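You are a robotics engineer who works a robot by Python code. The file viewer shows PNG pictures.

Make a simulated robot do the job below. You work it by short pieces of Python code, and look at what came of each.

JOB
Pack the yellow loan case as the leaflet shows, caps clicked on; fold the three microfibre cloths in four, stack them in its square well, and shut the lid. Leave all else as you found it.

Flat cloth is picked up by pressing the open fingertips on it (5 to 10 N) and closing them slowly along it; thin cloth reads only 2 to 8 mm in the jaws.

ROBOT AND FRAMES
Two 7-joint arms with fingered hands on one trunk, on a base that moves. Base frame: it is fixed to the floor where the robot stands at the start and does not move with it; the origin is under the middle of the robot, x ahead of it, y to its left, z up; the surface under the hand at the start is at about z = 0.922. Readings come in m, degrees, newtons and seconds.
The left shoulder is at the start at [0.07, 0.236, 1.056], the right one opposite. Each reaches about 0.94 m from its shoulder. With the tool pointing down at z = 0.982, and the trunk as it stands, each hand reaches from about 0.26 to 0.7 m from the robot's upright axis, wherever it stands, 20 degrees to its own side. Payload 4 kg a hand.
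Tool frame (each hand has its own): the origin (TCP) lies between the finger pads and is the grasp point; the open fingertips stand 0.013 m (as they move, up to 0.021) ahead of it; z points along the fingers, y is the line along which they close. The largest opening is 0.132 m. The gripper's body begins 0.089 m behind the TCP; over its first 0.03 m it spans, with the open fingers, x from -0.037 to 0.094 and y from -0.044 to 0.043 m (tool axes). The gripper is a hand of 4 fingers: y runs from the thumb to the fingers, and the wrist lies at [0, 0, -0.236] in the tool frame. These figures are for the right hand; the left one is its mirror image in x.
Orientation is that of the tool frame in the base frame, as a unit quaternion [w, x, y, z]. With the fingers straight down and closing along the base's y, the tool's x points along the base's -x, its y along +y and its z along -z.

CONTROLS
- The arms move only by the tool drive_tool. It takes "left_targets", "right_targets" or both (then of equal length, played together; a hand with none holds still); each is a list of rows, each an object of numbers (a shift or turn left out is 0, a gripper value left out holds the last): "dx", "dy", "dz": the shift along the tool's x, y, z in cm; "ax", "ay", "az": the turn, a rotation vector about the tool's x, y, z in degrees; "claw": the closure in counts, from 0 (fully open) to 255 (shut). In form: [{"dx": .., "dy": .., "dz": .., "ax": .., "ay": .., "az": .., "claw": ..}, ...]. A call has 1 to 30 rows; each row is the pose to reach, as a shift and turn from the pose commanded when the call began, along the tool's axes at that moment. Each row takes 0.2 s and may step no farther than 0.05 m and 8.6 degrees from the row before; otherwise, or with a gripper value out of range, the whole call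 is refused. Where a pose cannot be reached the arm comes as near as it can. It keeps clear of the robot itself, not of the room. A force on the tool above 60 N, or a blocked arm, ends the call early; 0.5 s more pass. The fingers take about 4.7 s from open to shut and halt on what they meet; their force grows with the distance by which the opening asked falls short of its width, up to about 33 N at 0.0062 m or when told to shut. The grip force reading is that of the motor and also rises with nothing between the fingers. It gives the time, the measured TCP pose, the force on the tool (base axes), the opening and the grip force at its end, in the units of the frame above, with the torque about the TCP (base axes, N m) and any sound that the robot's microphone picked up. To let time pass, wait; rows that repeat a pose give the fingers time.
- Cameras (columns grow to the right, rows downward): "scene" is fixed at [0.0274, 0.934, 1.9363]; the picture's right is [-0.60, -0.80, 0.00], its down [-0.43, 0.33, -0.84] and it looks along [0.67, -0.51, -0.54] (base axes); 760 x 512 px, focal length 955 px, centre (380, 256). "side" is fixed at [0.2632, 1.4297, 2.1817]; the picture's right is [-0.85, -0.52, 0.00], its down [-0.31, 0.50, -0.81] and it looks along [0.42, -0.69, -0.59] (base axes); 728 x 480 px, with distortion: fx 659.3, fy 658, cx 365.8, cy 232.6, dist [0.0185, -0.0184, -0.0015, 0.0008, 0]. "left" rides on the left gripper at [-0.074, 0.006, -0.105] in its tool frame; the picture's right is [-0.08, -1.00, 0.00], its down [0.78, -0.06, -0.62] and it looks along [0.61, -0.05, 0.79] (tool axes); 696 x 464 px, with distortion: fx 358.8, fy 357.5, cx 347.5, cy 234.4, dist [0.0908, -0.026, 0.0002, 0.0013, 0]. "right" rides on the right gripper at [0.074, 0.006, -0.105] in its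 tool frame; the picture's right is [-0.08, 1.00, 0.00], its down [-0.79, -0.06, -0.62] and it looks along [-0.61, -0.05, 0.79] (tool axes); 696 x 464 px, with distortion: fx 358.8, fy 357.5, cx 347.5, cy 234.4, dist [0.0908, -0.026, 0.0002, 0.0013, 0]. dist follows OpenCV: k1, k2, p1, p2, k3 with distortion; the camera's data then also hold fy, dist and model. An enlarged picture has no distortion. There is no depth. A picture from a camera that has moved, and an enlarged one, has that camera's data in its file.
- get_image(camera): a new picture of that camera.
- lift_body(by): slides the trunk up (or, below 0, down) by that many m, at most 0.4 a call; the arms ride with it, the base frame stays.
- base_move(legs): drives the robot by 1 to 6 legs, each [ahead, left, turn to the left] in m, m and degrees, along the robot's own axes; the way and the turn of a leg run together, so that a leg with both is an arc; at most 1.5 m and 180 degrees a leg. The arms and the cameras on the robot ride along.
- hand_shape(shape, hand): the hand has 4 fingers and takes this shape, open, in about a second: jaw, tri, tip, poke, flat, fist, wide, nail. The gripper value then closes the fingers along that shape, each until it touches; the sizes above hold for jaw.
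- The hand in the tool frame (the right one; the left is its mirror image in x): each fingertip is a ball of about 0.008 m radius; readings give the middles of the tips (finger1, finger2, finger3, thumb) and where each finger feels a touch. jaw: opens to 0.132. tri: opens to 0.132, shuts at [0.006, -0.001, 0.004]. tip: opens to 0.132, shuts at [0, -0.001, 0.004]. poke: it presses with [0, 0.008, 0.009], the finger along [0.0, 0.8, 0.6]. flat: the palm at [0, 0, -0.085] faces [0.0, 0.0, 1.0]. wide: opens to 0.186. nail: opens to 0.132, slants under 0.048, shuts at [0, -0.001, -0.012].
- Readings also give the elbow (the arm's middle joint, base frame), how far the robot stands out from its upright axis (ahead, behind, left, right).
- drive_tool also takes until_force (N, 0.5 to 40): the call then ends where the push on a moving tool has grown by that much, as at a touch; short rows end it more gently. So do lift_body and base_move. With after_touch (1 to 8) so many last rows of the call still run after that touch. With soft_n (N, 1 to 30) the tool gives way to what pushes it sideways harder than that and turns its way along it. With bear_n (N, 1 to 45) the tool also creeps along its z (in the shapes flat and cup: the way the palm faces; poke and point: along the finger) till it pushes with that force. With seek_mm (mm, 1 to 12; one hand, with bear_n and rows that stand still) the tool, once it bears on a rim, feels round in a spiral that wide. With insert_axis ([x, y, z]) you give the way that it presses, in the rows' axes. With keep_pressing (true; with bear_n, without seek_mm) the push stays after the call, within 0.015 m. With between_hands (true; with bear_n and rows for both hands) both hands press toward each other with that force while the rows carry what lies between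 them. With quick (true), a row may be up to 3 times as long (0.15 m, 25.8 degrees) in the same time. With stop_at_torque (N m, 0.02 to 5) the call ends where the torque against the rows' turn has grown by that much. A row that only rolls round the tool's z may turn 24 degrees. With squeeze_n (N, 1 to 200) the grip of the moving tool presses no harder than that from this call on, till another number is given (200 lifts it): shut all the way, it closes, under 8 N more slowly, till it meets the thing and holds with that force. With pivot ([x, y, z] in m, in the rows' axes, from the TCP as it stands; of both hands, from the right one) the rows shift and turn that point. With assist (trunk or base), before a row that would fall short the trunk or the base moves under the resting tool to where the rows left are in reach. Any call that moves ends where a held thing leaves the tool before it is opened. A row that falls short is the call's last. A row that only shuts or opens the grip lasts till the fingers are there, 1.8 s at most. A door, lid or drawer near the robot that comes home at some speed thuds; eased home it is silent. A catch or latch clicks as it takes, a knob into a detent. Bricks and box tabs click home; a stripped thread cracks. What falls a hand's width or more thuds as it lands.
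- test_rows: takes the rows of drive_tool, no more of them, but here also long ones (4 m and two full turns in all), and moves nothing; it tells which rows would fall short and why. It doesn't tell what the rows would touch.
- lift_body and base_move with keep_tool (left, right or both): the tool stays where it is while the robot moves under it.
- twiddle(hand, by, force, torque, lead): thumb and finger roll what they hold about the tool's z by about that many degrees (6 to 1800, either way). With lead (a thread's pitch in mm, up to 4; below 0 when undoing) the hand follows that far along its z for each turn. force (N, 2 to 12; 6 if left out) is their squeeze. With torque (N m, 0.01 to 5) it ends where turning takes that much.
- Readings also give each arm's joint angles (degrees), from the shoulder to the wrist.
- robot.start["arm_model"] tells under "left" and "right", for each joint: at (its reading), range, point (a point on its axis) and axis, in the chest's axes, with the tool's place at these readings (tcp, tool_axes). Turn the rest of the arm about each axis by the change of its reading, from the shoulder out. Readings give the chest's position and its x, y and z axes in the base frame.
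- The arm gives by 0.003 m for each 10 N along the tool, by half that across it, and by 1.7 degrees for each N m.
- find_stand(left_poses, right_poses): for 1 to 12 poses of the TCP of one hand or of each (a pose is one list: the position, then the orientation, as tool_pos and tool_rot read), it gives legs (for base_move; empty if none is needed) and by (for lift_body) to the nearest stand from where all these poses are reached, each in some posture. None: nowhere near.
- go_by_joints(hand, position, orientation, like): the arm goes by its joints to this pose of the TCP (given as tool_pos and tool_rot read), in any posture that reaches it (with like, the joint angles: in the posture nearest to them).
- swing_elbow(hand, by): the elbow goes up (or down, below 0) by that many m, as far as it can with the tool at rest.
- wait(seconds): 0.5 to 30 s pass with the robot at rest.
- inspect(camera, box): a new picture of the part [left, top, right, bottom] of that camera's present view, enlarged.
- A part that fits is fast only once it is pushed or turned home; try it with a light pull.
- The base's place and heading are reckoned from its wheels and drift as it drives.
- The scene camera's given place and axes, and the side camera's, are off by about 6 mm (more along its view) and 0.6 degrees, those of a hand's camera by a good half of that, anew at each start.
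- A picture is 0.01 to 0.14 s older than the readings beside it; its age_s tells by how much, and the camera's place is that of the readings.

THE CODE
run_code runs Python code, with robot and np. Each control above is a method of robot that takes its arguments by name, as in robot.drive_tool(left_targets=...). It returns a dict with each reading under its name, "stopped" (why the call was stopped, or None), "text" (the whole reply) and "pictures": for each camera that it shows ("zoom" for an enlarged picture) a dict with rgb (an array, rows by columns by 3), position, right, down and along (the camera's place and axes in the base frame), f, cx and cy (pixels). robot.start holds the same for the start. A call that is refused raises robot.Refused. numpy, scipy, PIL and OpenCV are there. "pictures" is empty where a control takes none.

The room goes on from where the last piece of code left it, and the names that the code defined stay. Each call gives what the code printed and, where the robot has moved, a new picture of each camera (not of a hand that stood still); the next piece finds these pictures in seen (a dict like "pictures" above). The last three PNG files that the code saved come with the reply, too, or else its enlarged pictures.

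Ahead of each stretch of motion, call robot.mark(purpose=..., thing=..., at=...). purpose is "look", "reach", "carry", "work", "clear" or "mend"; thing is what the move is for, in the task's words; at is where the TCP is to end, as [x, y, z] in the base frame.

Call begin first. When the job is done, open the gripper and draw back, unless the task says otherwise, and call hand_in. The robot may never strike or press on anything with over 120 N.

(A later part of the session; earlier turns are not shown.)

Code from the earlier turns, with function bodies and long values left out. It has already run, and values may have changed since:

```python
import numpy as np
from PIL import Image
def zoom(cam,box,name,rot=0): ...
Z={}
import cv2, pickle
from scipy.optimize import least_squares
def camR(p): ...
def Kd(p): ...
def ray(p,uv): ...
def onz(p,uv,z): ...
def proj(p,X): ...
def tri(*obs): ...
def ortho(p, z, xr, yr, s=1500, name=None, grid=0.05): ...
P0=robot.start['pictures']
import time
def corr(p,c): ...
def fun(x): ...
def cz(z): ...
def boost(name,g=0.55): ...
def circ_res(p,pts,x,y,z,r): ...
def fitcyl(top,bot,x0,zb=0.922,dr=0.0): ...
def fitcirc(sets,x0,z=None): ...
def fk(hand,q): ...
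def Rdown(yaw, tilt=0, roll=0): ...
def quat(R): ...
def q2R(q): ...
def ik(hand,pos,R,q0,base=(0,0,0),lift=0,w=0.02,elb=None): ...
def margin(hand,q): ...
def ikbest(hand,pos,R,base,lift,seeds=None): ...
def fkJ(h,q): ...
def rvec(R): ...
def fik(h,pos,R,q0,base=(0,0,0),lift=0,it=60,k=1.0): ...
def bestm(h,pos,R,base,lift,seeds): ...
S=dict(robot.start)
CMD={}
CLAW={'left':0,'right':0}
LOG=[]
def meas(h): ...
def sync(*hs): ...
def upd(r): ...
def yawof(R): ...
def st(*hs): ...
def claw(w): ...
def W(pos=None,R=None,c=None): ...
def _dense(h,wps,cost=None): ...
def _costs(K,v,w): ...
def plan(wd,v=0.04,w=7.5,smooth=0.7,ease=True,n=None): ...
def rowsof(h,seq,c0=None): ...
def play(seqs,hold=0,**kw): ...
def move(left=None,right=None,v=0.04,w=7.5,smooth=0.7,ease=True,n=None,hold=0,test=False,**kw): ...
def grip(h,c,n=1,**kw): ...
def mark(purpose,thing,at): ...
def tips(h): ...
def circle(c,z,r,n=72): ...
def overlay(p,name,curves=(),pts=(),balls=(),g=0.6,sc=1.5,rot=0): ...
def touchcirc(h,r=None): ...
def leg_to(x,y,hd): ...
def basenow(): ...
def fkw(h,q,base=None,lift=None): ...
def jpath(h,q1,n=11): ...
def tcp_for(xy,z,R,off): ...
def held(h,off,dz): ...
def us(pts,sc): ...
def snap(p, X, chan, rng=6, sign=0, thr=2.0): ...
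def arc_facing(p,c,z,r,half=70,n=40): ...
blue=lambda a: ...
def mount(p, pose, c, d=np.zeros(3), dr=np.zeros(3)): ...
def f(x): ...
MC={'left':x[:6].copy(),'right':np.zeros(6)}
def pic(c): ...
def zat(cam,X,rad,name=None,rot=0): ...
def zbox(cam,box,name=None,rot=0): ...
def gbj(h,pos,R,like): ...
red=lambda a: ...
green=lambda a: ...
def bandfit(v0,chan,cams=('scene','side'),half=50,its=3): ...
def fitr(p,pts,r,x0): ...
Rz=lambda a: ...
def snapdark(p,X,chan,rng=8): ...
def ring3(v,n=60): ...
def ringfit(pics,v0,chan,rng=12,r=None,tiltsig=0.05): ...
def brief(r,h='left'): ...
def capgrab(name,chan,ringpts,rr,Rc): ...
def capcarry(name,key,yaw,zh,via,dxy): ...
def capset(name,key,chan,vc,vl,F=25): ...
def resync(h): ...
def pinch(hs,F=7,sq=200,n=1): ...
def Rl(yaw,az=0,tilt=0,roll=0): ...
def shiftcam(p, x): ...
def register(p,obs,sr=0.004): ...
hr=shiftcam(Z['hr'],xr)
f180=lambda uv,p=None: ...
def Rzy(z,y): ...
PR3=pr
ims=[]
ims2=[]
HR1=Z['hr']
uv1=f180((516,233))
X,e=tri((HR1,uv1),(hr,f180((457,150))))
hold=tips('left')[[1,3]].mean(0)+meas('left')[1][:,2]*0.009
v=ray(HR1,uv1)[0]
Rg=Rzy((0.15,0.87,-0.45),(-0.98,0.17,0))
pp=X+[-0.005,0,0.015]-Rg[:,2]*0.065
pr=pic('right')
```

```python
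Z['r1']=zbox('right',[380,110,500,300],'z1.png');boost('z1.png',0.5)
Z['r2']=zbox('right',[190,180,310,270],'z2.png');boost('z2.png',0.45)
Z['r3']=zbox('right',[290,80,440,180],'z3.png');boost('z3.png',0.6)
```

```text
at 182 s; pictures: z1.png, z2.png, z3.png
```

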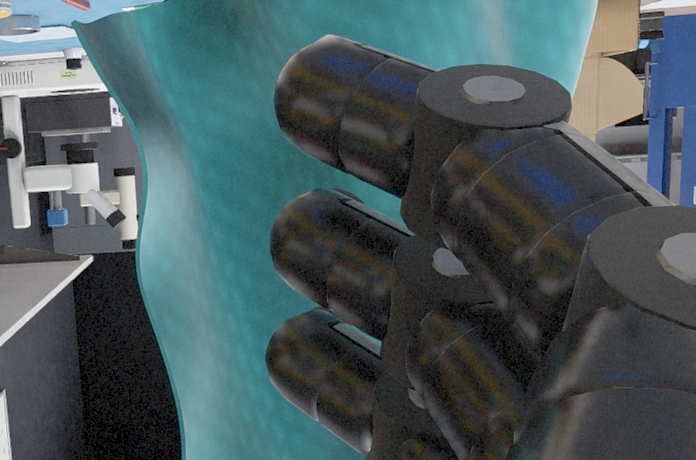

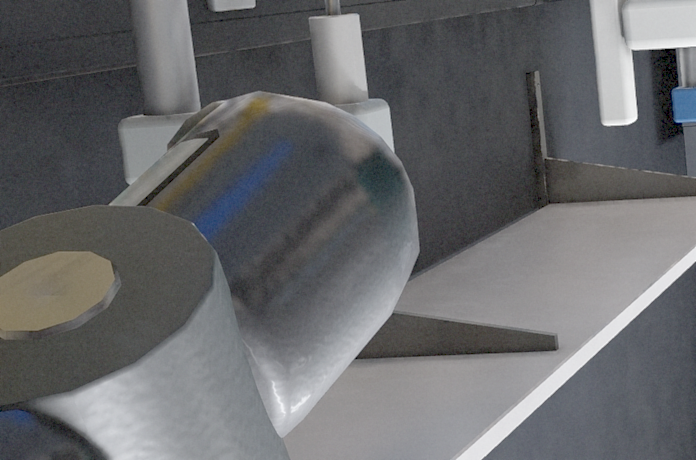

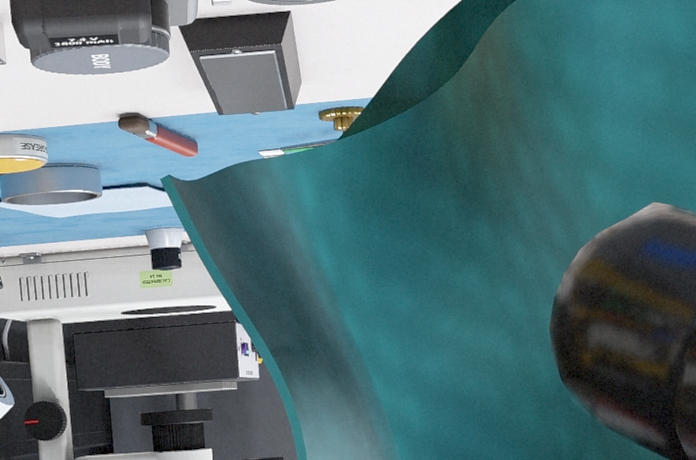

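```python
poseR=meas('right');T=tips('right')
pose0=(np.array(robot.start['right_tool_pos']),q2R(robot.start['right_tool_rot']));T0=pose0[0]+np.array(robot.start['right_fingertips'])@pose0[1].T
sil=[(Z['r1'],poseR,T[0],[(295,55),(278,80),(274,105),(280,128),(297,147)]),(Z['r1'],poseR,T[1],[(315,189),(287,205),(272,230),(270,252),(280,277)]),(Z['r1'],poseR,T[2],[(312,310),(283,324),(267,348),(266,368),(277,388)]),(Z['r2'],poseR,T[3],[(258,92),(325,103),(375,130),(402,165),(416,215),(417,262),(400,300)]),
(P0['right'],pose0,T0[3],[(125,204),(146,214),(153,235)]),(P0['right'],pose0,T0[0],[(565,113),(541,122),(531,143)])]
def f(x):
    r=[]
    for p,po,c,pts in sil:
        q=mount(p,po,x[:6]);d=ray(q,pts);r+=list((np.linalg.norm(np.cross(c-q['position'],d),axis=1)-x[6])/0.0006)
    return np.r_[r,x[:3]/0.004,x[3:6]/0.004,(x[6]-0.0085)/0.001]
s=least_squares(f,np.r_[np.zeros(6),0.008]);print(s.x[:3],np.degrees(s.x[3:6]),s.x[6],s.fun.round(1))
MC['right']=s.x[:6].copy()
pose1=(np.array([0.5888,0.3935,1.1674]),q2R([l_ for l_ in LOG if abs(l_['clock']-177.4)<0.06][-1]['right_tool_rot']))
A1=mount(HR1,pose1,MC['right']);A2=mount(Z['r3'],poseR,MC['right'])
print('corner',tri((A1,uv1),(A2,(162,178))))
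print('edge kink',tri((A1,f180((330,315))),(A2,(470,55))))
print('fold cross',tri((A1,f180((388,253))),(A2,(337,140))))
print('top corner',tri((mount(PR3,pose1,MC['right']),(401,341)),(mount(pr,poseR,MC['right']),(400,425))))
```

```text
[0.0002 0.0056 0.0012] [ 0.1753  0.047  -0.3239] 0.008289473765052513 [-0.1  0.2  0.3  0.2 -0.2 -0.6 -0.8 -0.5 -0.1  0.3 -0.7 -1.1 -0.5 -0.1 -0.4  3.6  1.6  0.6 -0.3 -1.1 -0.5 -0.2 -0.3 -0.6  1.5 -1.7  0.3  1.   0.1
  1.4  0.3  0.8  0.2 -1.4 -0.2]
corner (array([0.6361, 0.5473, 1.0953]), array([0.0002, 0.0002]))
edge kink (array([0.6032, 0.5685, 1.0811]), array([0.0016, 0.0016]))
fold cross (array([0.6238, 0.5979, 1.0849]), array([0.0018, 0.0018]))
top corner (array([0.6088, 0.5822, 1.2943]), array([0.0003, 0.0003]))
at 182 s; pictures: none, as the robot has not moved
```

```python
Pc=np.array([0.621,0.557,1.106])
def Raz(az,el,flip=False):
    a=np.radians(az);e=np.radians(el);z=np.array([np.cos(a)*np.cos(e),np.sin(a)*np.cos(e),-np.sin(e)]);y=np.array([-np.sin(a),np.cos(a),0])
    return Rzy(z,-y if flip else y)
Rg=Raz(105,33);tp=Pc-Rg[:,2]*0.004
wp=[W(tp-Rg[:,2]*0.04,Rg),W(tp,Rg)]
b,l=basenow();m,q,P=bestm('right',tp,Rg,b,l,[S['right_joint angles']]);print(m,q.round())
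r=move(right=wp,test=True)
if 'every row' in r['text']:
    mark('reach','teal cloth',tp)
    move(right=wp,v=0.015,w=6,smooth=0.4);st('right')
    pr=pic('right');overlay(pr,'o1.png',pts=[Pc],balls=tips('right'),g=0.7,rot=180)
    Z['side']=zbox('side',[385,335,525,480],'z1.png')
```

```text
24.889544448224182 [  82.    2. -112.   54.  -22.   48.  -32.]
6 rows: every row is in reach
right fingertips at the last pose, as now bent (base frame): [[0.59, 0.537, 1.086], [0.587, 0.549, 1.106], [0.584, 0.561, 1.125], [0.654, 0.565, 1.107]]
t 184.7 stopped: None base [0.0408, 0.4154, -5.9] chest z 1.4511
right pos [0.622  0.5543 1.1085] yaw 105.2 z [-0.221  0.811 -0.542] F [-0.2, 0.8, 0.7] T [-0.14, 0.05, 0.17] w 0.0542 g 0.1 
   q [83.1, 2.5, -112.7, 55.7, -20.3, 48.4, -30.8] elb [0.428, 0.152, 1.3979] 
   tips [[0.0231, 0.0357, 0.0054], [-0.0001, 0.0361, 0.0059], [-0.0226, 0.0366, 0.0059], [0.0001, -0.0365, 0.004]]
at 185 s; pictures: scene, right, side, o1.png, z1.png
```

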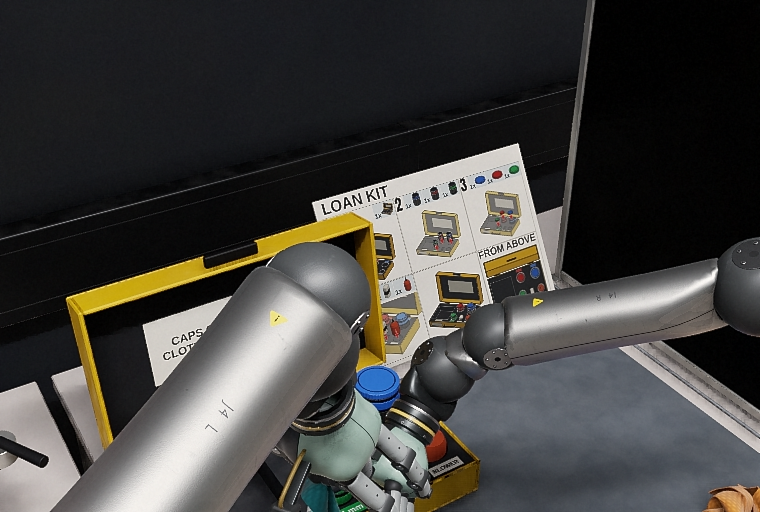

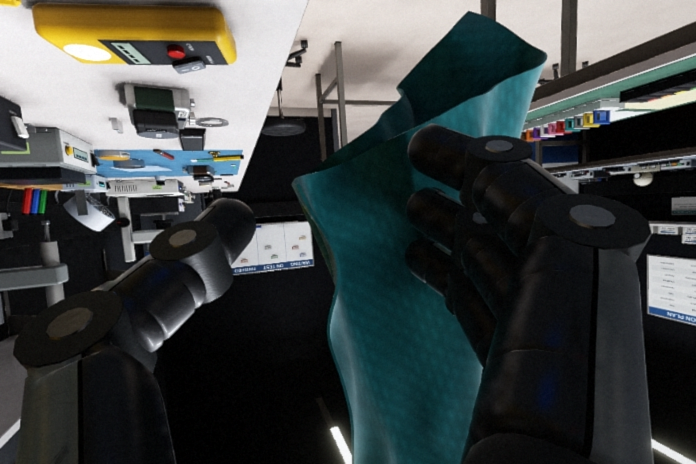

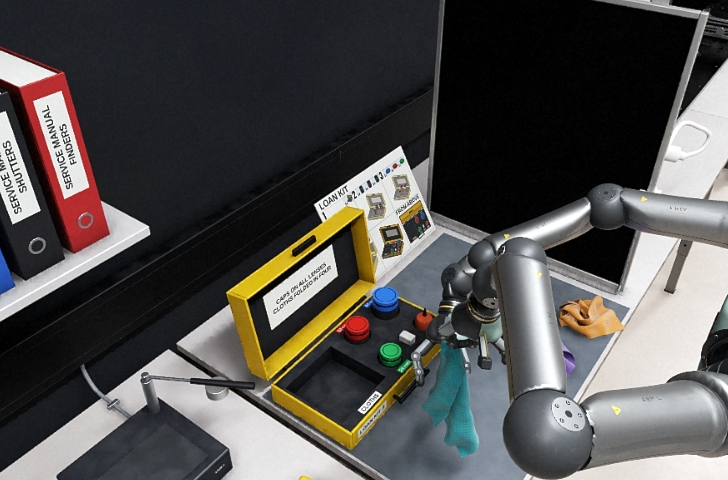

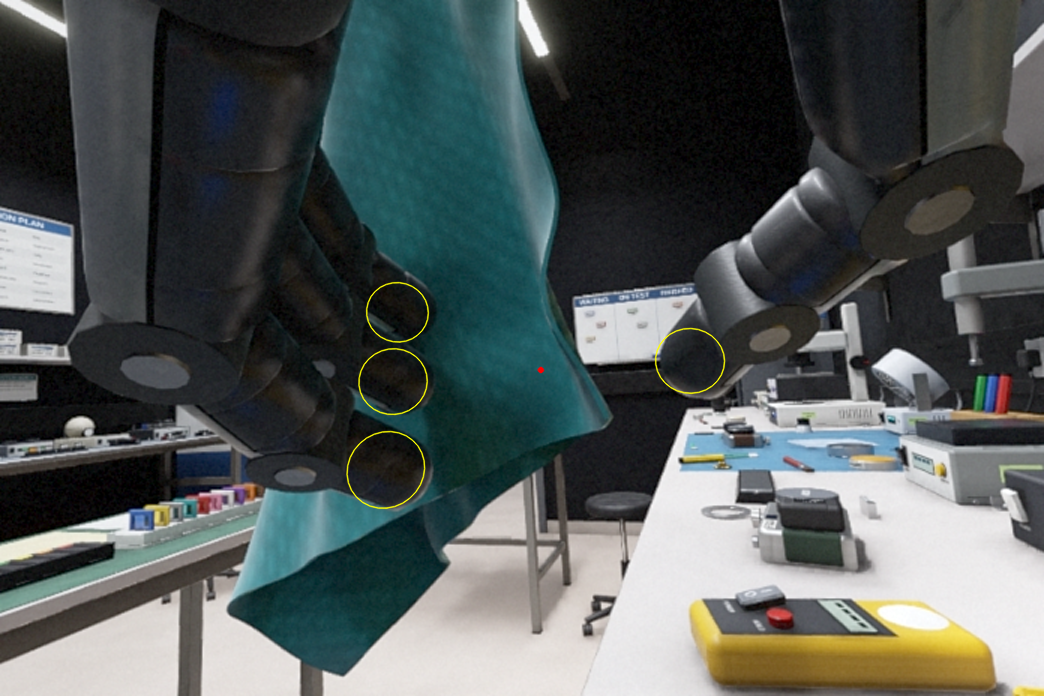

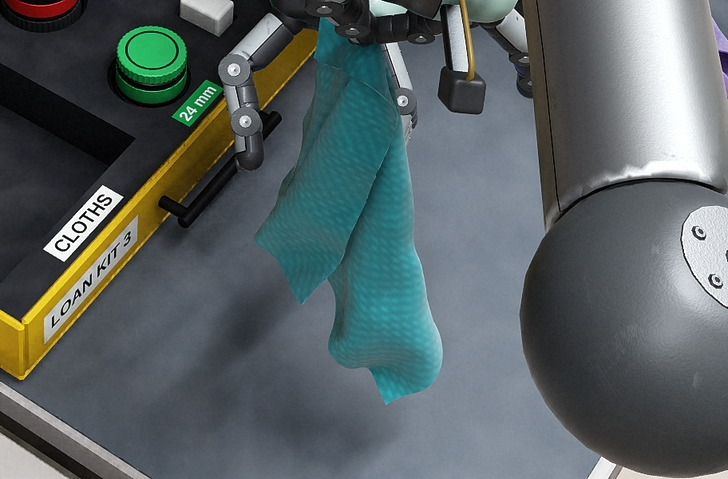

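```python
X,e=tri((A1,uv1),(A2,(162,178)),(pr,(292,181)));p0,R0=meas('right');print(X,e,'in tool',R0.T@(X-p0))
xt=R0.T@(X-p0)
if xt[2]>-0.008:
    move(right=[W(CMD['right'][0]+R0[:,2]*(xt[2]+0.011))],n=2)
mark('work','teal cloth',meas('right')[0])
r=grip('right',255,n=2,squeeze_n=200);brief(r,'right')
Z['r3']=zbox('right',[230,100,470,300],'z3.png',180);boost('z3.png',0.6)
Z['side']=zbox('side',[385,335,525,480],'z1.png')
```

```text
[0.6365 0.5491 1.0943] [0.0005 0.001  0.0015] in tool [ 0.0167 -0.0126  0.0003]
STOPPED: stopped in row 2 (left hand): the held thing left the tool; the commanded pose is now the measured one
clock: 189.1
right_tool_pos: [0.6195, 0.5623, 1.1017]
right_tool_rot: [-0.29, 0.696, -0.535, -0.381]
right_wrist_force: [-0.3, 0.9, 0.9]
right_mean force: [-0.23, 0.71, 0.85]
right_ft_torque: [-0.18, 0.04, 0.16]
right_width: 0.0
right_gripper_force: 33.6
right_fingertips: [[0.0227, -0.016, -0.003], [0.0004, 0.013, 0.0089], [-0.0229, -0.015, -0.0031], [0.0001, 0.0008, 0.0004]]
right_joint angles: [82.3, 1.4, -112.8, 54.8, -20.1, 47.9, -30.9]
right_elbow: [0.428, 0.1591, 1.3929]
chest position: [0.0448, 0.417, 1.4511]
stopped in row 2 (left hand): the held thing left the tool; the commanded pose is now the measured one
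at 189 s; pictures: scene, right, left, side, z3.png, z1.png
```

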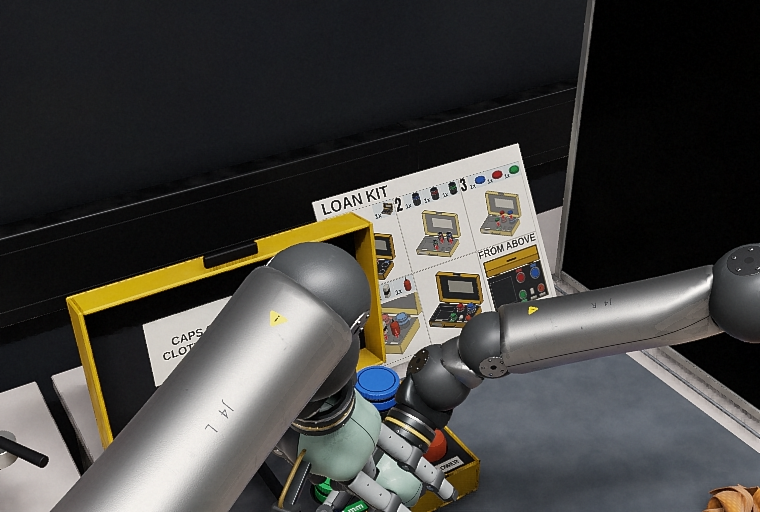

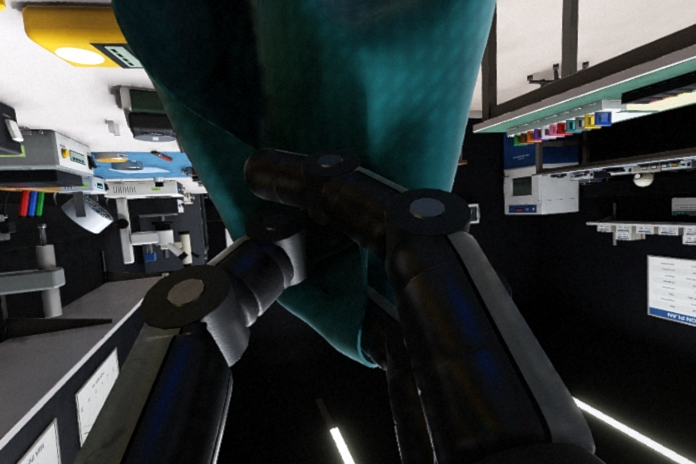

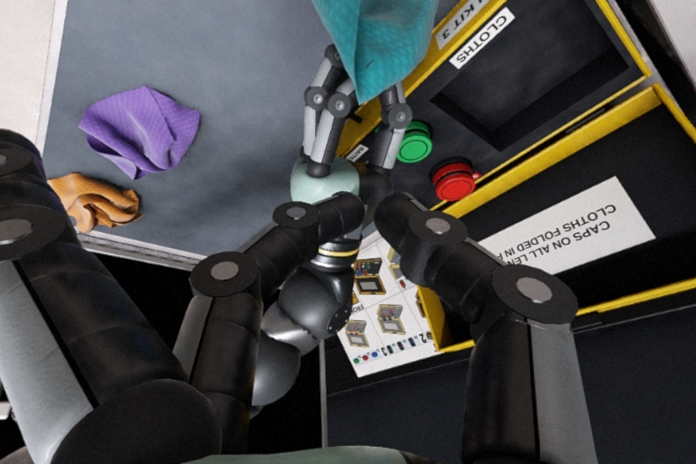

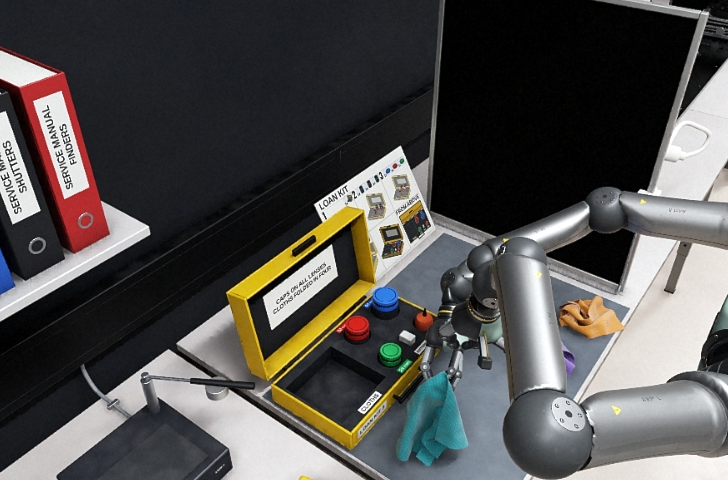

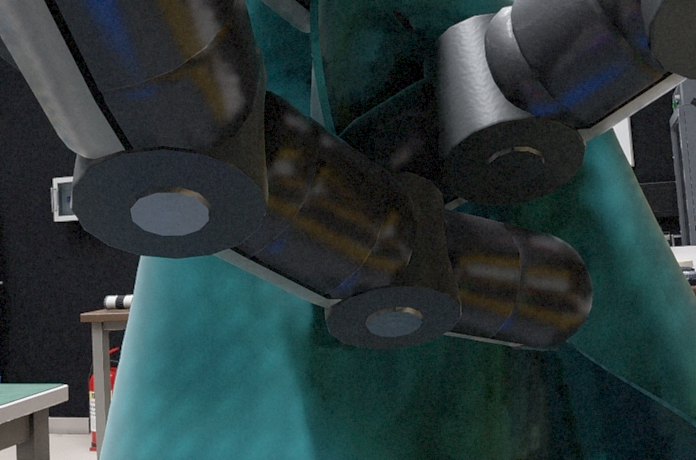

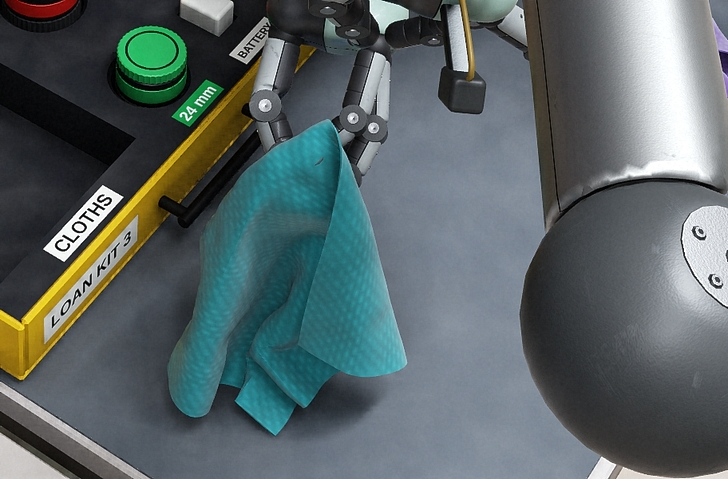

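```python
brief(r,'both');sync()
Z['hl']=zbox('left',[250,0,480,200],'z1.png');boost('z1.png',0.7)
Z['hr']=zbox('right',[100,0,520,380],'z2.png',180);boost('z2.png',0.5)
```

```text
clock: 189.1
left_tool_pos: [0.5639, 0.5905, 1.2917]
left_tool_rot: [0.054, 0.848, -0.494, 0.183]
left_wrist_force: [0.4, 0.2, 0.6]
left_mean force: [0.34, 0.14, 0.45]
left_ft_torque: [-0.02, 0.1, -0.02]
left_width: 0.0059
left_gripper_force: 0.0
left_fingertips: [[-0.0231, 0.0871, -0.001], [0.0001, -0.0058, 0.0009], [0.0223, 0.0873, -0.0007], [0.0006, -0.0182, 0.0018]]
left_joint angles: [122.4, 61.5, -103.1, 124.1, -73.5, 12.6, 11.5]
left_elbow: [0.3279, 0.9138, 1.549]
right_tool_pos: [0.6195, 0.5623, 1.1017]
right_tool_rot: [-0.29, 0.696, -0.535, -0.381]
right_wrist_force: [-0.3, 0.9, 0.9]
right_mean force: [-0.23, 0.71, 0.85]
right_ft_torque: [-0.18, 0.04, 0.16]
right_width: 0.0
right_gripper_force: 33.6
right_fingertips: [[0.0227, -0.016, -0.003], [0.0004, 0.013, 0.0089], [-0.0229, -0.015, -0.0031], [0.0001, 0.0008, 0.0004]]
right_joint angles: [82.3, 1.4, -112.8, 54.8, -20.1, 47.9, -30.9]
right_elbow: [0.428, 0.1591, 1.3929]
chest position: [0.0448, 0.417, 1.4511]
stopped in row 2 (left hand): the held thing left the tool; the commanded pose is now the measured one
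at 192 s; pictures: z1.png, z2.png
```

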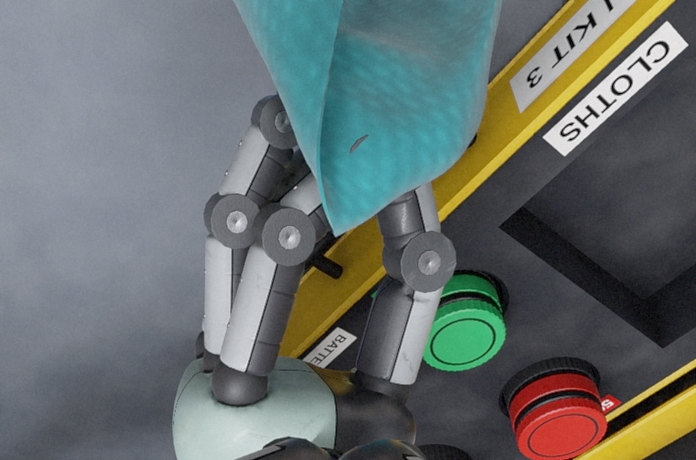

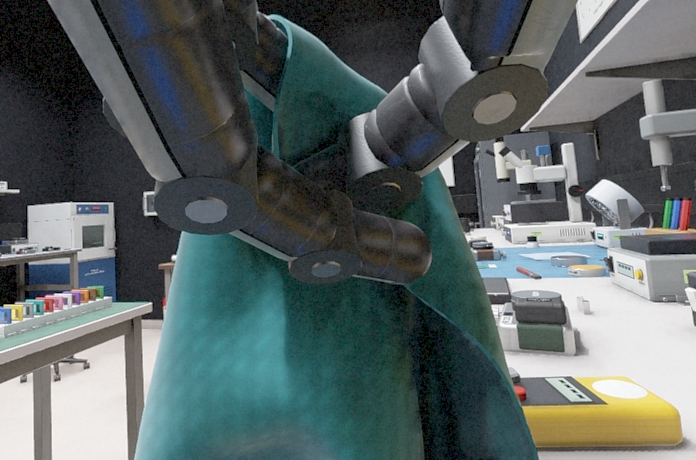

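```python
CLAW['left']=claw(0.006);CLAW['right']=255
RR=Rl(90,60,12)
RL=Raz(-80,35,flip=True);print(RL.round(2))
wr=[W([0.60,0.50,1.17],Raz(95,52)),W([0.56,0.39,1.235],RR)]
wl=[W([0.55,0.64,1.28],Rl(108,-60,35),claw(0.025)),W([0.545,0.62,1.14],RL,claw(0.05))]
r=move(left=wl,right=wr,test=True)
if 'fall short' not in r['text']:
    mark('mend','teal cloth',wr[-1][0])
    r=move(left=wl,right=wr,v=0.02,w=5,hold=3);st()
    upd(robot.wait(seconds=3))
    Z['side']=zat('side',[0.56,0.39,1.08],0.18,'z1.png')
    Z['hl']=pic('left');Image.fromarray(np.rot90(Z['hl']['rgb'],2)).save('z2.png')
```

```text
[[ 0.1  -0.98  0.14]
 [-0.56 -0.17 -0.81]
 [ 0.82  0.   -0.57]]
9 rows: every row is in reach
left fingertips at the last pose, as now bent (base frame): [[0.453, 0.62, 1.122], [0.541, 0.615, 1.137], [0.458, 0.594, 1.16], [0.555, 0.619, 1.138]]
right fingertips at the last pose, as now bent (base frame): [[0.575, 0.366, 1.235], [0.546, 0.392, 1.224], [0.575, 0.412, 1.244], [0.556, 0.39, 1.234]]
t 195.7 stopped: None base [0.0408, 0.4154, -5.9] chest z 1.4514
left pos [0.5451 0.6199 1.1392] yaw 100.0 z [ 0.142 -0.807 -0.573] F [0.1, 0.2, 0.6] T [0.04, 0.02, -0.01] w 0.0485 g 0.0 
   q [93.3, 82.5, -116.1, 111.6, -27.5, 30.6, -37.7] elb [0.241, 0.9741, 1.442] 
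   tips [[-0.0227, 0.1005, -0.0109], [-0.0005, 0.0342, 0.0056], [0.0232, 0.1031, -0.0127], [0.0, -0.0342, 0.0043]]
right pos [0.5594 0.3896 1.2354] yaw 89.3 z [ 0.103  0.179 -0.979] F [0.0, 0.5, -0.3] T [-0.08, 0.03, 0.02] w 0.0 g 32.8 
   q [120.3, 13.7, -113.2, 101.4, -57.0, 20.9, -4.6] elb [0.3808, 0.0889, 1.615] 
   tips [[0.0228, -0.0151, -0.003], [-0.0002, 0.0165, 0.0106], [-0.0229, -0.015, -0.0031], [-0.0005, 0.0042, 0.0001]]
at 199 s; pictures: scene, right, left, side, z1.png, z2.png
```

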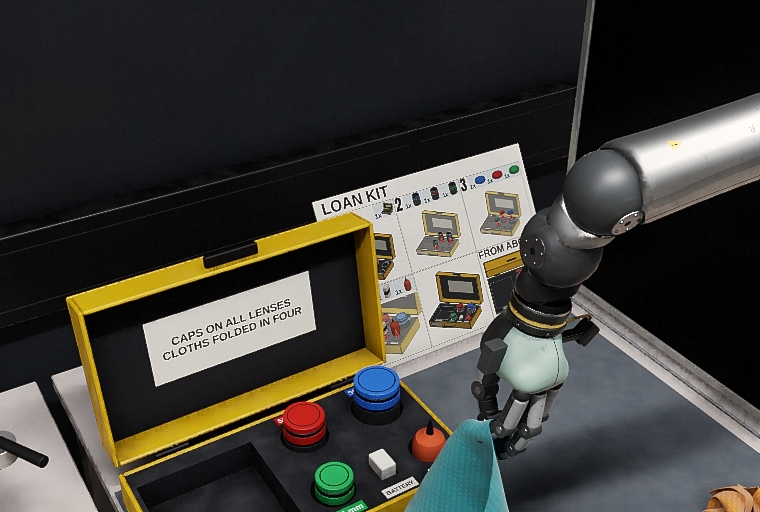

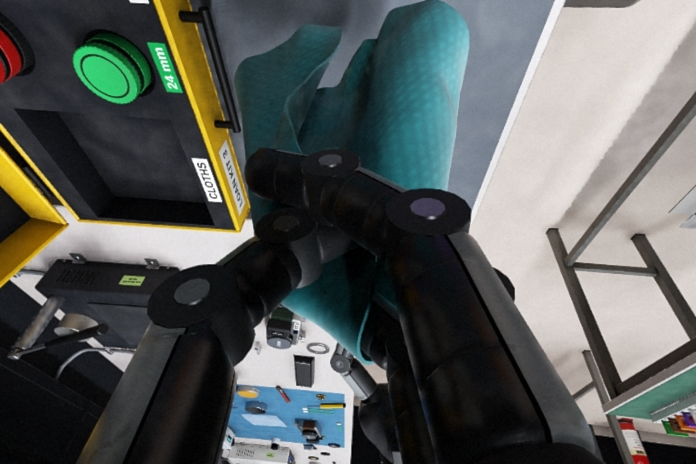

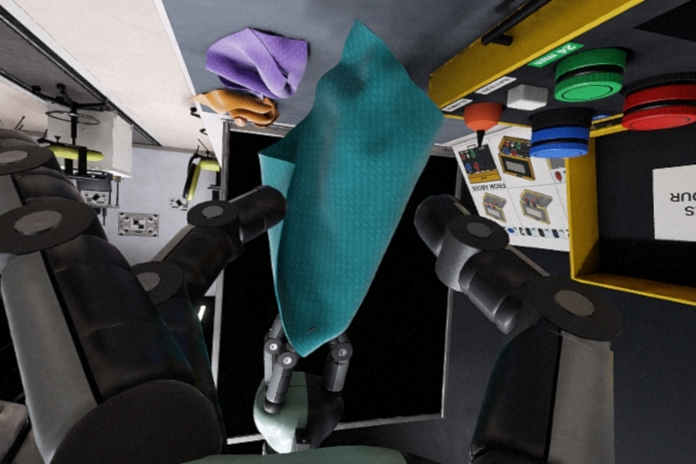

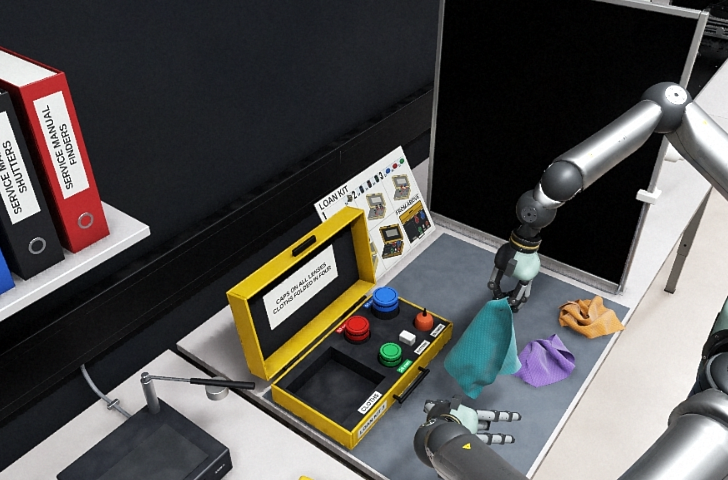

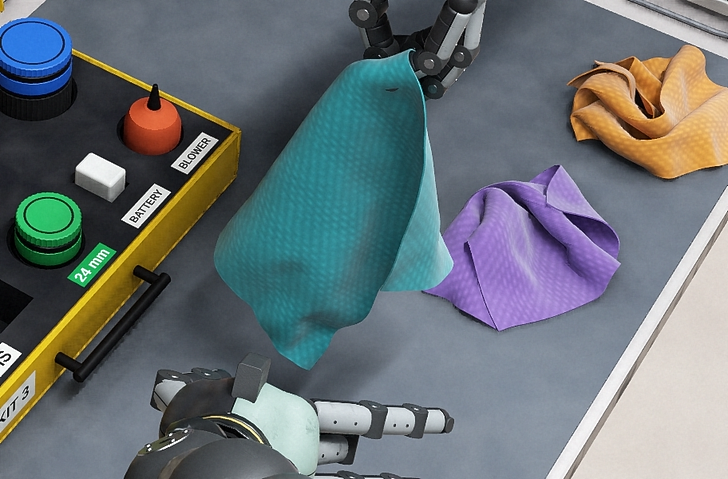

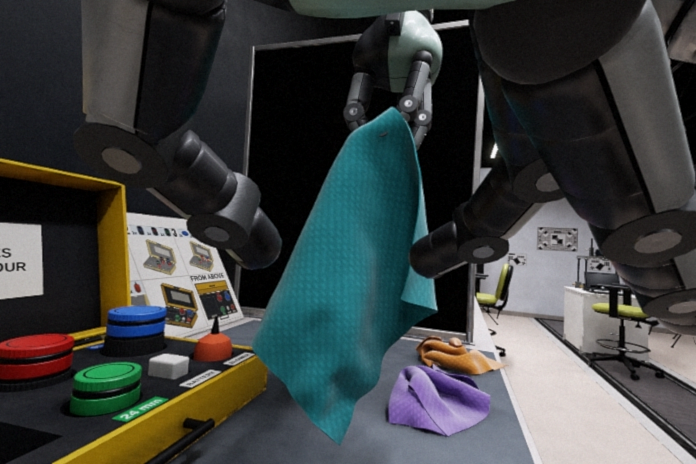

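```python
Z['hl']=zbox('left',[230,90,370,260],'z1.png',180);boost('z1.png',0.7)
Z['side']=zbox('side',[470,285,550,395],'z2.png')
Z['hr']=zbox('right',[220,0,490,180],'z3.png');boost('z3.png',0.7)
```

```text
at 200 s; pictures: z1.png, z2.png, z3.png
```

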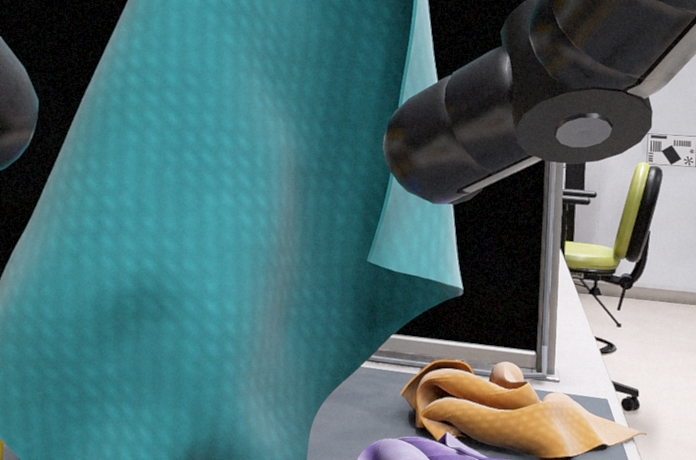

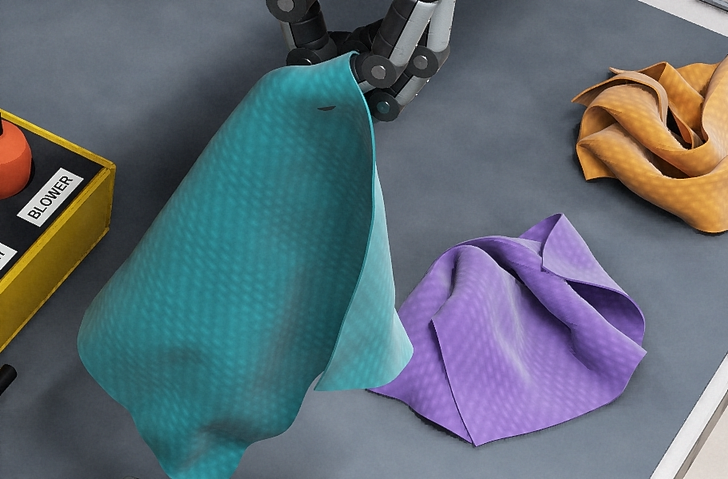

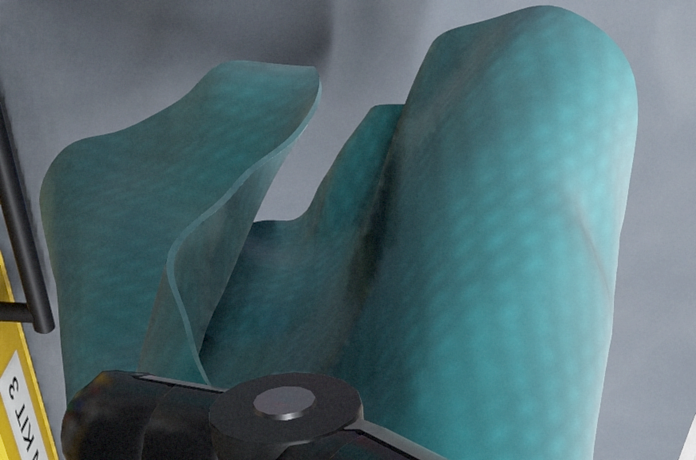

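```python
HL=Z['hl'];SD=Z['side'];HRr=Z['hr']
print('A',tri((HL,f180((368,261))),(SD,(315,390))))
print('fold bottom',tri((HL,f180((462,293))),(SD,(412,352))),tri((HL,f180((462,293))),(HRr,(620,50))))
def curve_match(p1,uv,p2,poly):
    # 3D point on the ray of uv in p1 that projects onto polyline poly in p2
    poly=np.array(poly,float);t=np.linspace(0,1,60)[:,None];pts=np.concatenate([a*(1-t)+b*t for a,b in zip(poly[:-1],poly[1:])])
    best=min(((tri((p1,uv),(p2,q))) for q in pts),key=lambda r:r[1].sum());return best
edgeS=[(315,390),(335,345),(355,290),(367,240),(373,190),(372,140),(360,95),(350,60)]
for uv in [(380,215),(402,90),(414,10)]: print('edge AB',curve_match(HL,f180(uv),SD,edgeS))
lowS=[(315,390),(365,389),(392,381),(408,364),(412,350)]
for uv in [(400,273),(440,283)]: print('lower edge',curve_match(HL,f180(uv),SD,lowS))
mainS=[(233,478),(247,445),(288,430),(305,398),(318,372)]
for uv in [(312,440),(325,400),(360,365),(400,328)]: print('main lower edge',curve_match(HL,f180(uv),SD,mainS), curve_match(HL,f180(uv),HRr,[(370,105),(340,150),(305,215)]),curve_match(HL,f180(uv),HRr,[(405,104),(420,65),(440,35),(490,18),(545,6),(600,30),(630,70)]))
pl=pic('left');ps=pic('side')
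print('apex',tri((pl,(303,357)),(SD,(352,53))),'bottom',tri((pl,(357,19)),(ps,(472,400))))
v=ray(HRr,(320,68))[0]
for z in (1.0,1.03,1.06): print('D',HRr['position']+v*(z-HRr['position'][2])/v[2])
```

```text
A (array([0.5292, 0.4421, 1.0942]), array([0.0034, 0.0034]))
fold bottom (array([0.4994, 0.3761, 1.077 ]), array([0.0024, 0.0024])) (array([0.5012, 0.381 , 1.0785]), array([0.0007, 0.0007]))
edge AB (array([0.533 , 0.3709, 1.103 ]), array([0., 0.]))
edge AB (array([0.5268, 0.391 , 1.1499]), array([0., 0.]))
edge AB (array([0.5238, 0.4041, 1.1774]), array([0., 0.]))
lower edge (array([0.5228, 0.438 , 1.0916]), array([0.0001, 0.0001]))
lower edge (array([0.5106, 0.4264, 1.088 ]), array([0.0001, 0.0001]))
main lower edge (array([0.5476, 0.4315, 1.0356]), array([0., 0.])) (array([0.5564, 0.4086, 1.0289]), array([0.0066, 0.0066])) (array([0.5503, 0.4045, 1.027 ]), array([0., 0.]))
main lower edge (array([0.5429, 0.4455, 1.0524]), array([0., 0.])) (array([0.5543, 0.4037, 1.0416]), array([0.0076, 0.0076])) (array([0.5475, 0.3953, 1.0385]), array([0., 0.]))
main lower edge (array([0.5335, 0.4484, 1.0649]), array([0.0007, 0.0007])) (array([0.5483, 0.3988, 1.0541]), array([0.0126, 0.0126])) (array([0.5366, 0.3837, 1.0494]), array([0., 0.]))
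main lower edge (array([0.5257, 0.4636, 1.0811]), array([0.0045, 0.0045])) (array([0.5412, 0.3938, 1.0677]), array([0.0185, 0.0185])) (array([0.5232, 0.3767, 1.0628]), array([0., 0.]))
apex (array([0.5517, 0.3999, 1.2755]), array([0.0042, 0.0042])) bottom (array([0.5802, 0.4337, 0.9678]), array([0.0009, 0.0009]))
D [0.5808 0.4084 1.    ]
D [0.5768 0.3981 1.03  ]
D [0.5729 0.3878 1.06  ]
at 200 s; pictures: none, as the robot has not moved
```

```python
Pc=np.array([0.519,0.424,1.107]);Rg=Raz(-96,32,flip=True)
pp=Pc-Rg[:,2]*0.065+[0.004,0,0.0]
mark('mend','teal cloth',pp)
move(left=[W(pp,Rg,claw(0.04))],v=0.025,hold=2);st('left')
pl=pic('left');overlay(pl,'o1.png',pts=[Pc],balls=tips('left'),g=0.7,rot=180)
Z['l2']=zbox('left',[250,60,460,260],'z1.png',180);boost('z1.png',0.7)
Z['side']=zbox('side',[470,285,550,395],'z2.png')
```

```text
t 202.2 stopped: None base [0.0408, 0.4154, -5.9] chest z 1.4509
left pos [0.5284 0.4784 1.1407] yaw 84.1 z [-0.087 -0.841 -0.534] F [0.4, 0.5, 0.4] T [0.01, 0.04, -0.03] w 0.0406 g 0.0 
   q [92.7, 62.3, -118.4, 110.7, -19.8, 30.4, -33.9] elb [0.348, 0.9159, 1.4453] 
   tips [[-0.024, 0.1001, -0.0102], [0.0003, 0.028, 0.006], [0.023, 0.0978, -0.0079], [-0.0002, -0.0293, 0.0033]]
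at 203 s; pictures: scene, left, side, o1.png, z1.png, z2.png
```

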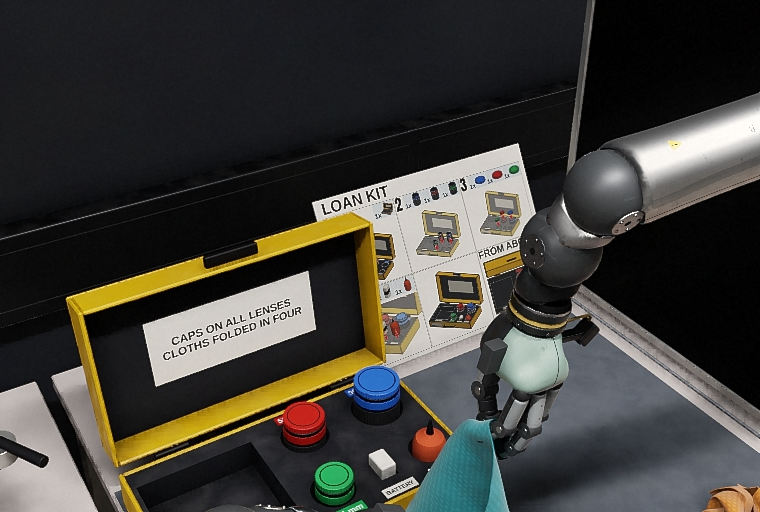

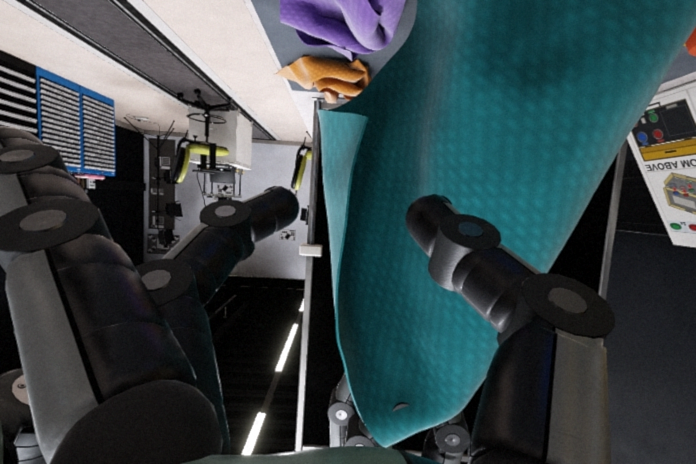

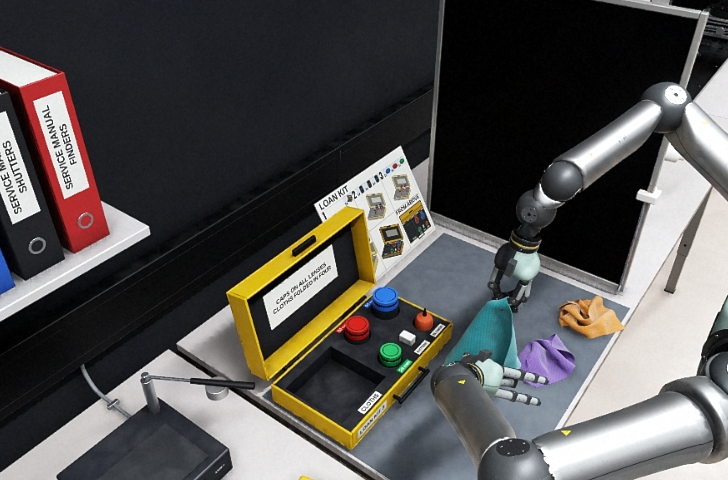

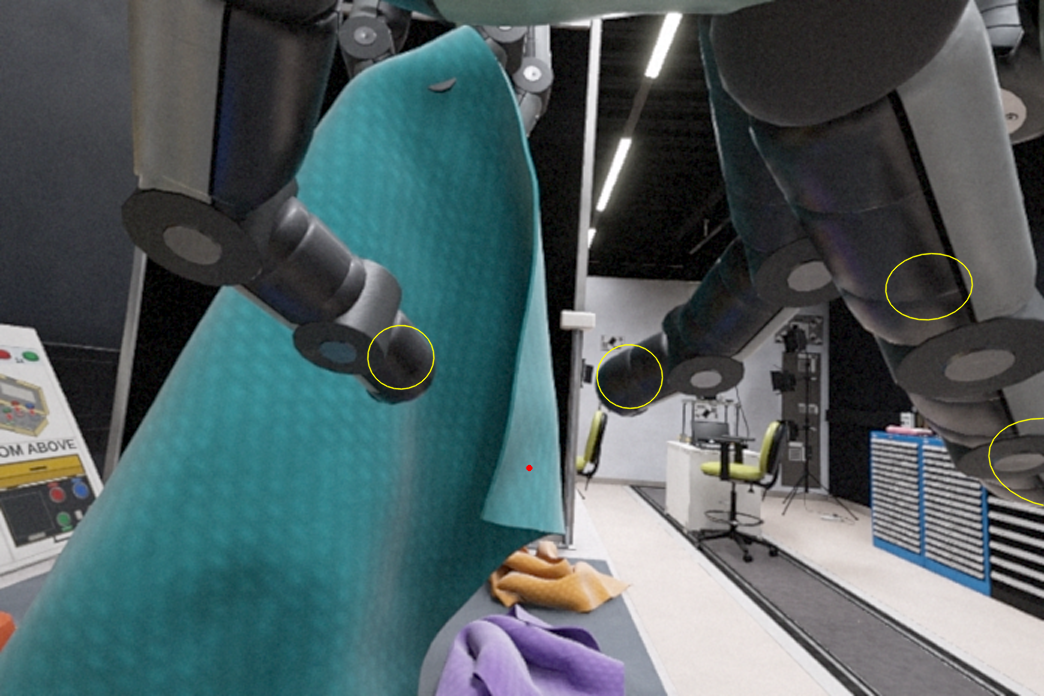

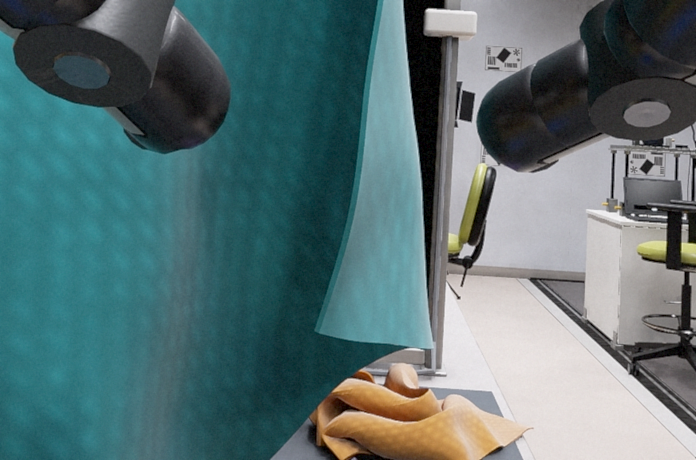

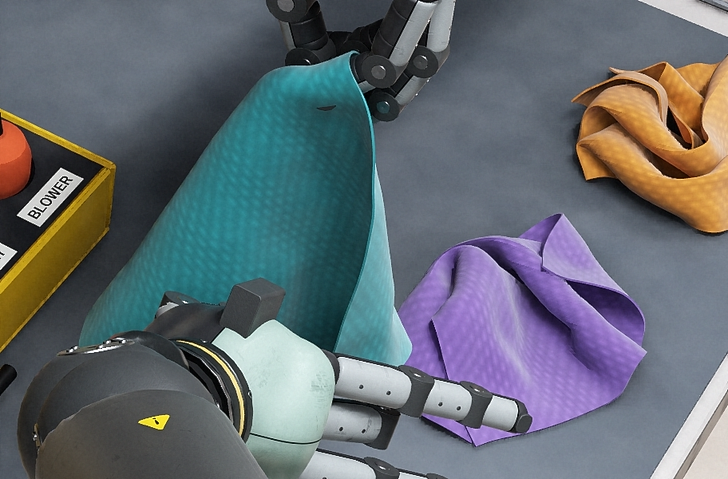

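```python
print(brief(S,'both') if 'brief' in globals() else '')
print(list(Z.keys()))
print(S.keys())
```

```text
clock: 202.2
left_tool_pos: [0.5284, 0.4784, 1.1407]
left_tool_rot: [-0.359, -0.587, 0.65, -0.323]
left_wrist_force: [0.4, 0.5, 0.4]
left_mean force: [0.43, 0.29, 0.33]
left_ft_torque: [0.01, 0.04, -0.03]
left_width: 0.0406
left_gripper_force: 0.0
left_fingertips: [[-0.024, 0.1001, -0.0102], [0.0003, 0.028, 0.006], [0.023, 0.0978, -0.0079], [-0.0002, -0.0293, 0.0033]]
left_joint angles: [92.7, 62.3, -118.4, 110.7, -19.8, 30.4, -33.9]
left_elbow: [0.348, 0.9159, 1.4453]
right_tool_pos: [0.5593, 0.3897, 1.2353]
right_tool_rot: [0.1, -0.703, 0.704, 0.027]
right_wrist_force: [-0.2, 0.4, -0.4]
right_mean force: [-0.14, 0.41, -0.41]
right_ft_torque: [-0.06, -0.02, 0.02]
right_width: 0.0
right_gripper_force: 33.5
right_fingertips: [[0.0228, -0.0151, -0.003], [-0.0002, 0.0165, 0.0106], [-0.0229, -0.015, -0.0031], [0.0002, 0.0048, -0.0001]]
right_joint angles: [120.3, 13.6, -113.1, 101.4, -57.0, 20.9, -4.5]
right_elbow: [0.3808, 0.0889, 1.615]
chest position: [0.0442, 0.4165, 1.4509]
None
['a', 'b', 'c', 'or', 'pu', 'te', 'l1', 's1', 'sA', 'sB', 'sC', 'sD', 'sE', 'sF', 'sG', 'sH', 'sI', 'sJ', 'sK', 'sL', 'l2', 's2', 'lf', 'cl', 'cl2', 'scene', 'side', 'e1', 'hl', 'hr', 'hr2', 'r1', 'r2', 'r3']
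dict_keys(['stopped', 'text', 'clock', 'left_tool_pos', 'left_tool_rot', 'left_wrist_force', 'left_ft_torque', 'left_width', 'left_gripper_force', 'left_shape', 'left_fingertips', 'left_joint angles', 'left_elbow', 'right_tool_pos', 'right_tool_rot', 'right_wrist_force', 'right_ft_torque', 'right_width', 'right_gripper_force', 'right_shape', 'right_fingertips', 'right_joint angles', 'right_elbow', 'trunk travel left (down, up)', 'robot x, y, heading', 'stands out', 'chest position', 'chest axes', 'pictures', 'arm_model', "left joints allow a turn about the tool's z of", 'left_mean force', 'left_touch', 'right_mean force', 'left hand out of reach, approached as far as the arm can', 'stopped in row 7 (left hand)', 'stopped in row 6 (left hand)', 'stopped in row 5 (left hand)', 'heard', 'stopped in row 4 (left hand)', 'stopped in row 10 (left hand)', 'stopped in row 8 (left hand)', 'stopped in row 1 (left hand)', 'stopped in row 2 (left hand)', "right joints allow a turn about the tool's z of"])
at 203 s; pictures: none, as the robot has not moved
```

```python
from PIL import Image
pl=pic('left'); ps=pic('scene'); pd=pic('side')
Image.fromarray(np.ascontiguousarray(pl['rgb'][::-1,::-1])).resize((1392,928)).save('l.png')
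zat('scene',np.array([0.55,0.42,1.12]),0.22,'s1')
zat('side',np.array([0.55,0.42,1.12]),0.22,'s2')
try:
    print(tri((HL,f180((368,261))),(Z['l2'],f180((316,331)))))
    print(tri((HL,f180((368,261))),(Z['l2'],f180((316,331))),(SD,(315,390))))
except Exception as e: print(e)
print(HL['position'],Z['l2']['position'],HL['f'],Z['l2']['f'])
```

```text
Traceback (most recent call last):
  File "code103", line 5, in <module>
    zat('scene',np.array([0.55,0.42,1.12]),0.22,'s1')
    ~~~^^^^^^^^^^^^^^^^^^^^^^^^^^^^^^^^^^^^^^^^^^^^^^
  File "code34", line 9, in zat
    return zbox(cam,box,name,rot)
  File "code34", line 13, in zbox
    if name: Image.fromarray(z['rgb']).rotate(rot).save(name)
             ~~~~~~~~~~~~~~~~~~~~~~~~~~~~~~~~~~~~~~~~~~^^^^^^
ValueError: unknown file extension:
at 203 s; pictures: l.png
```

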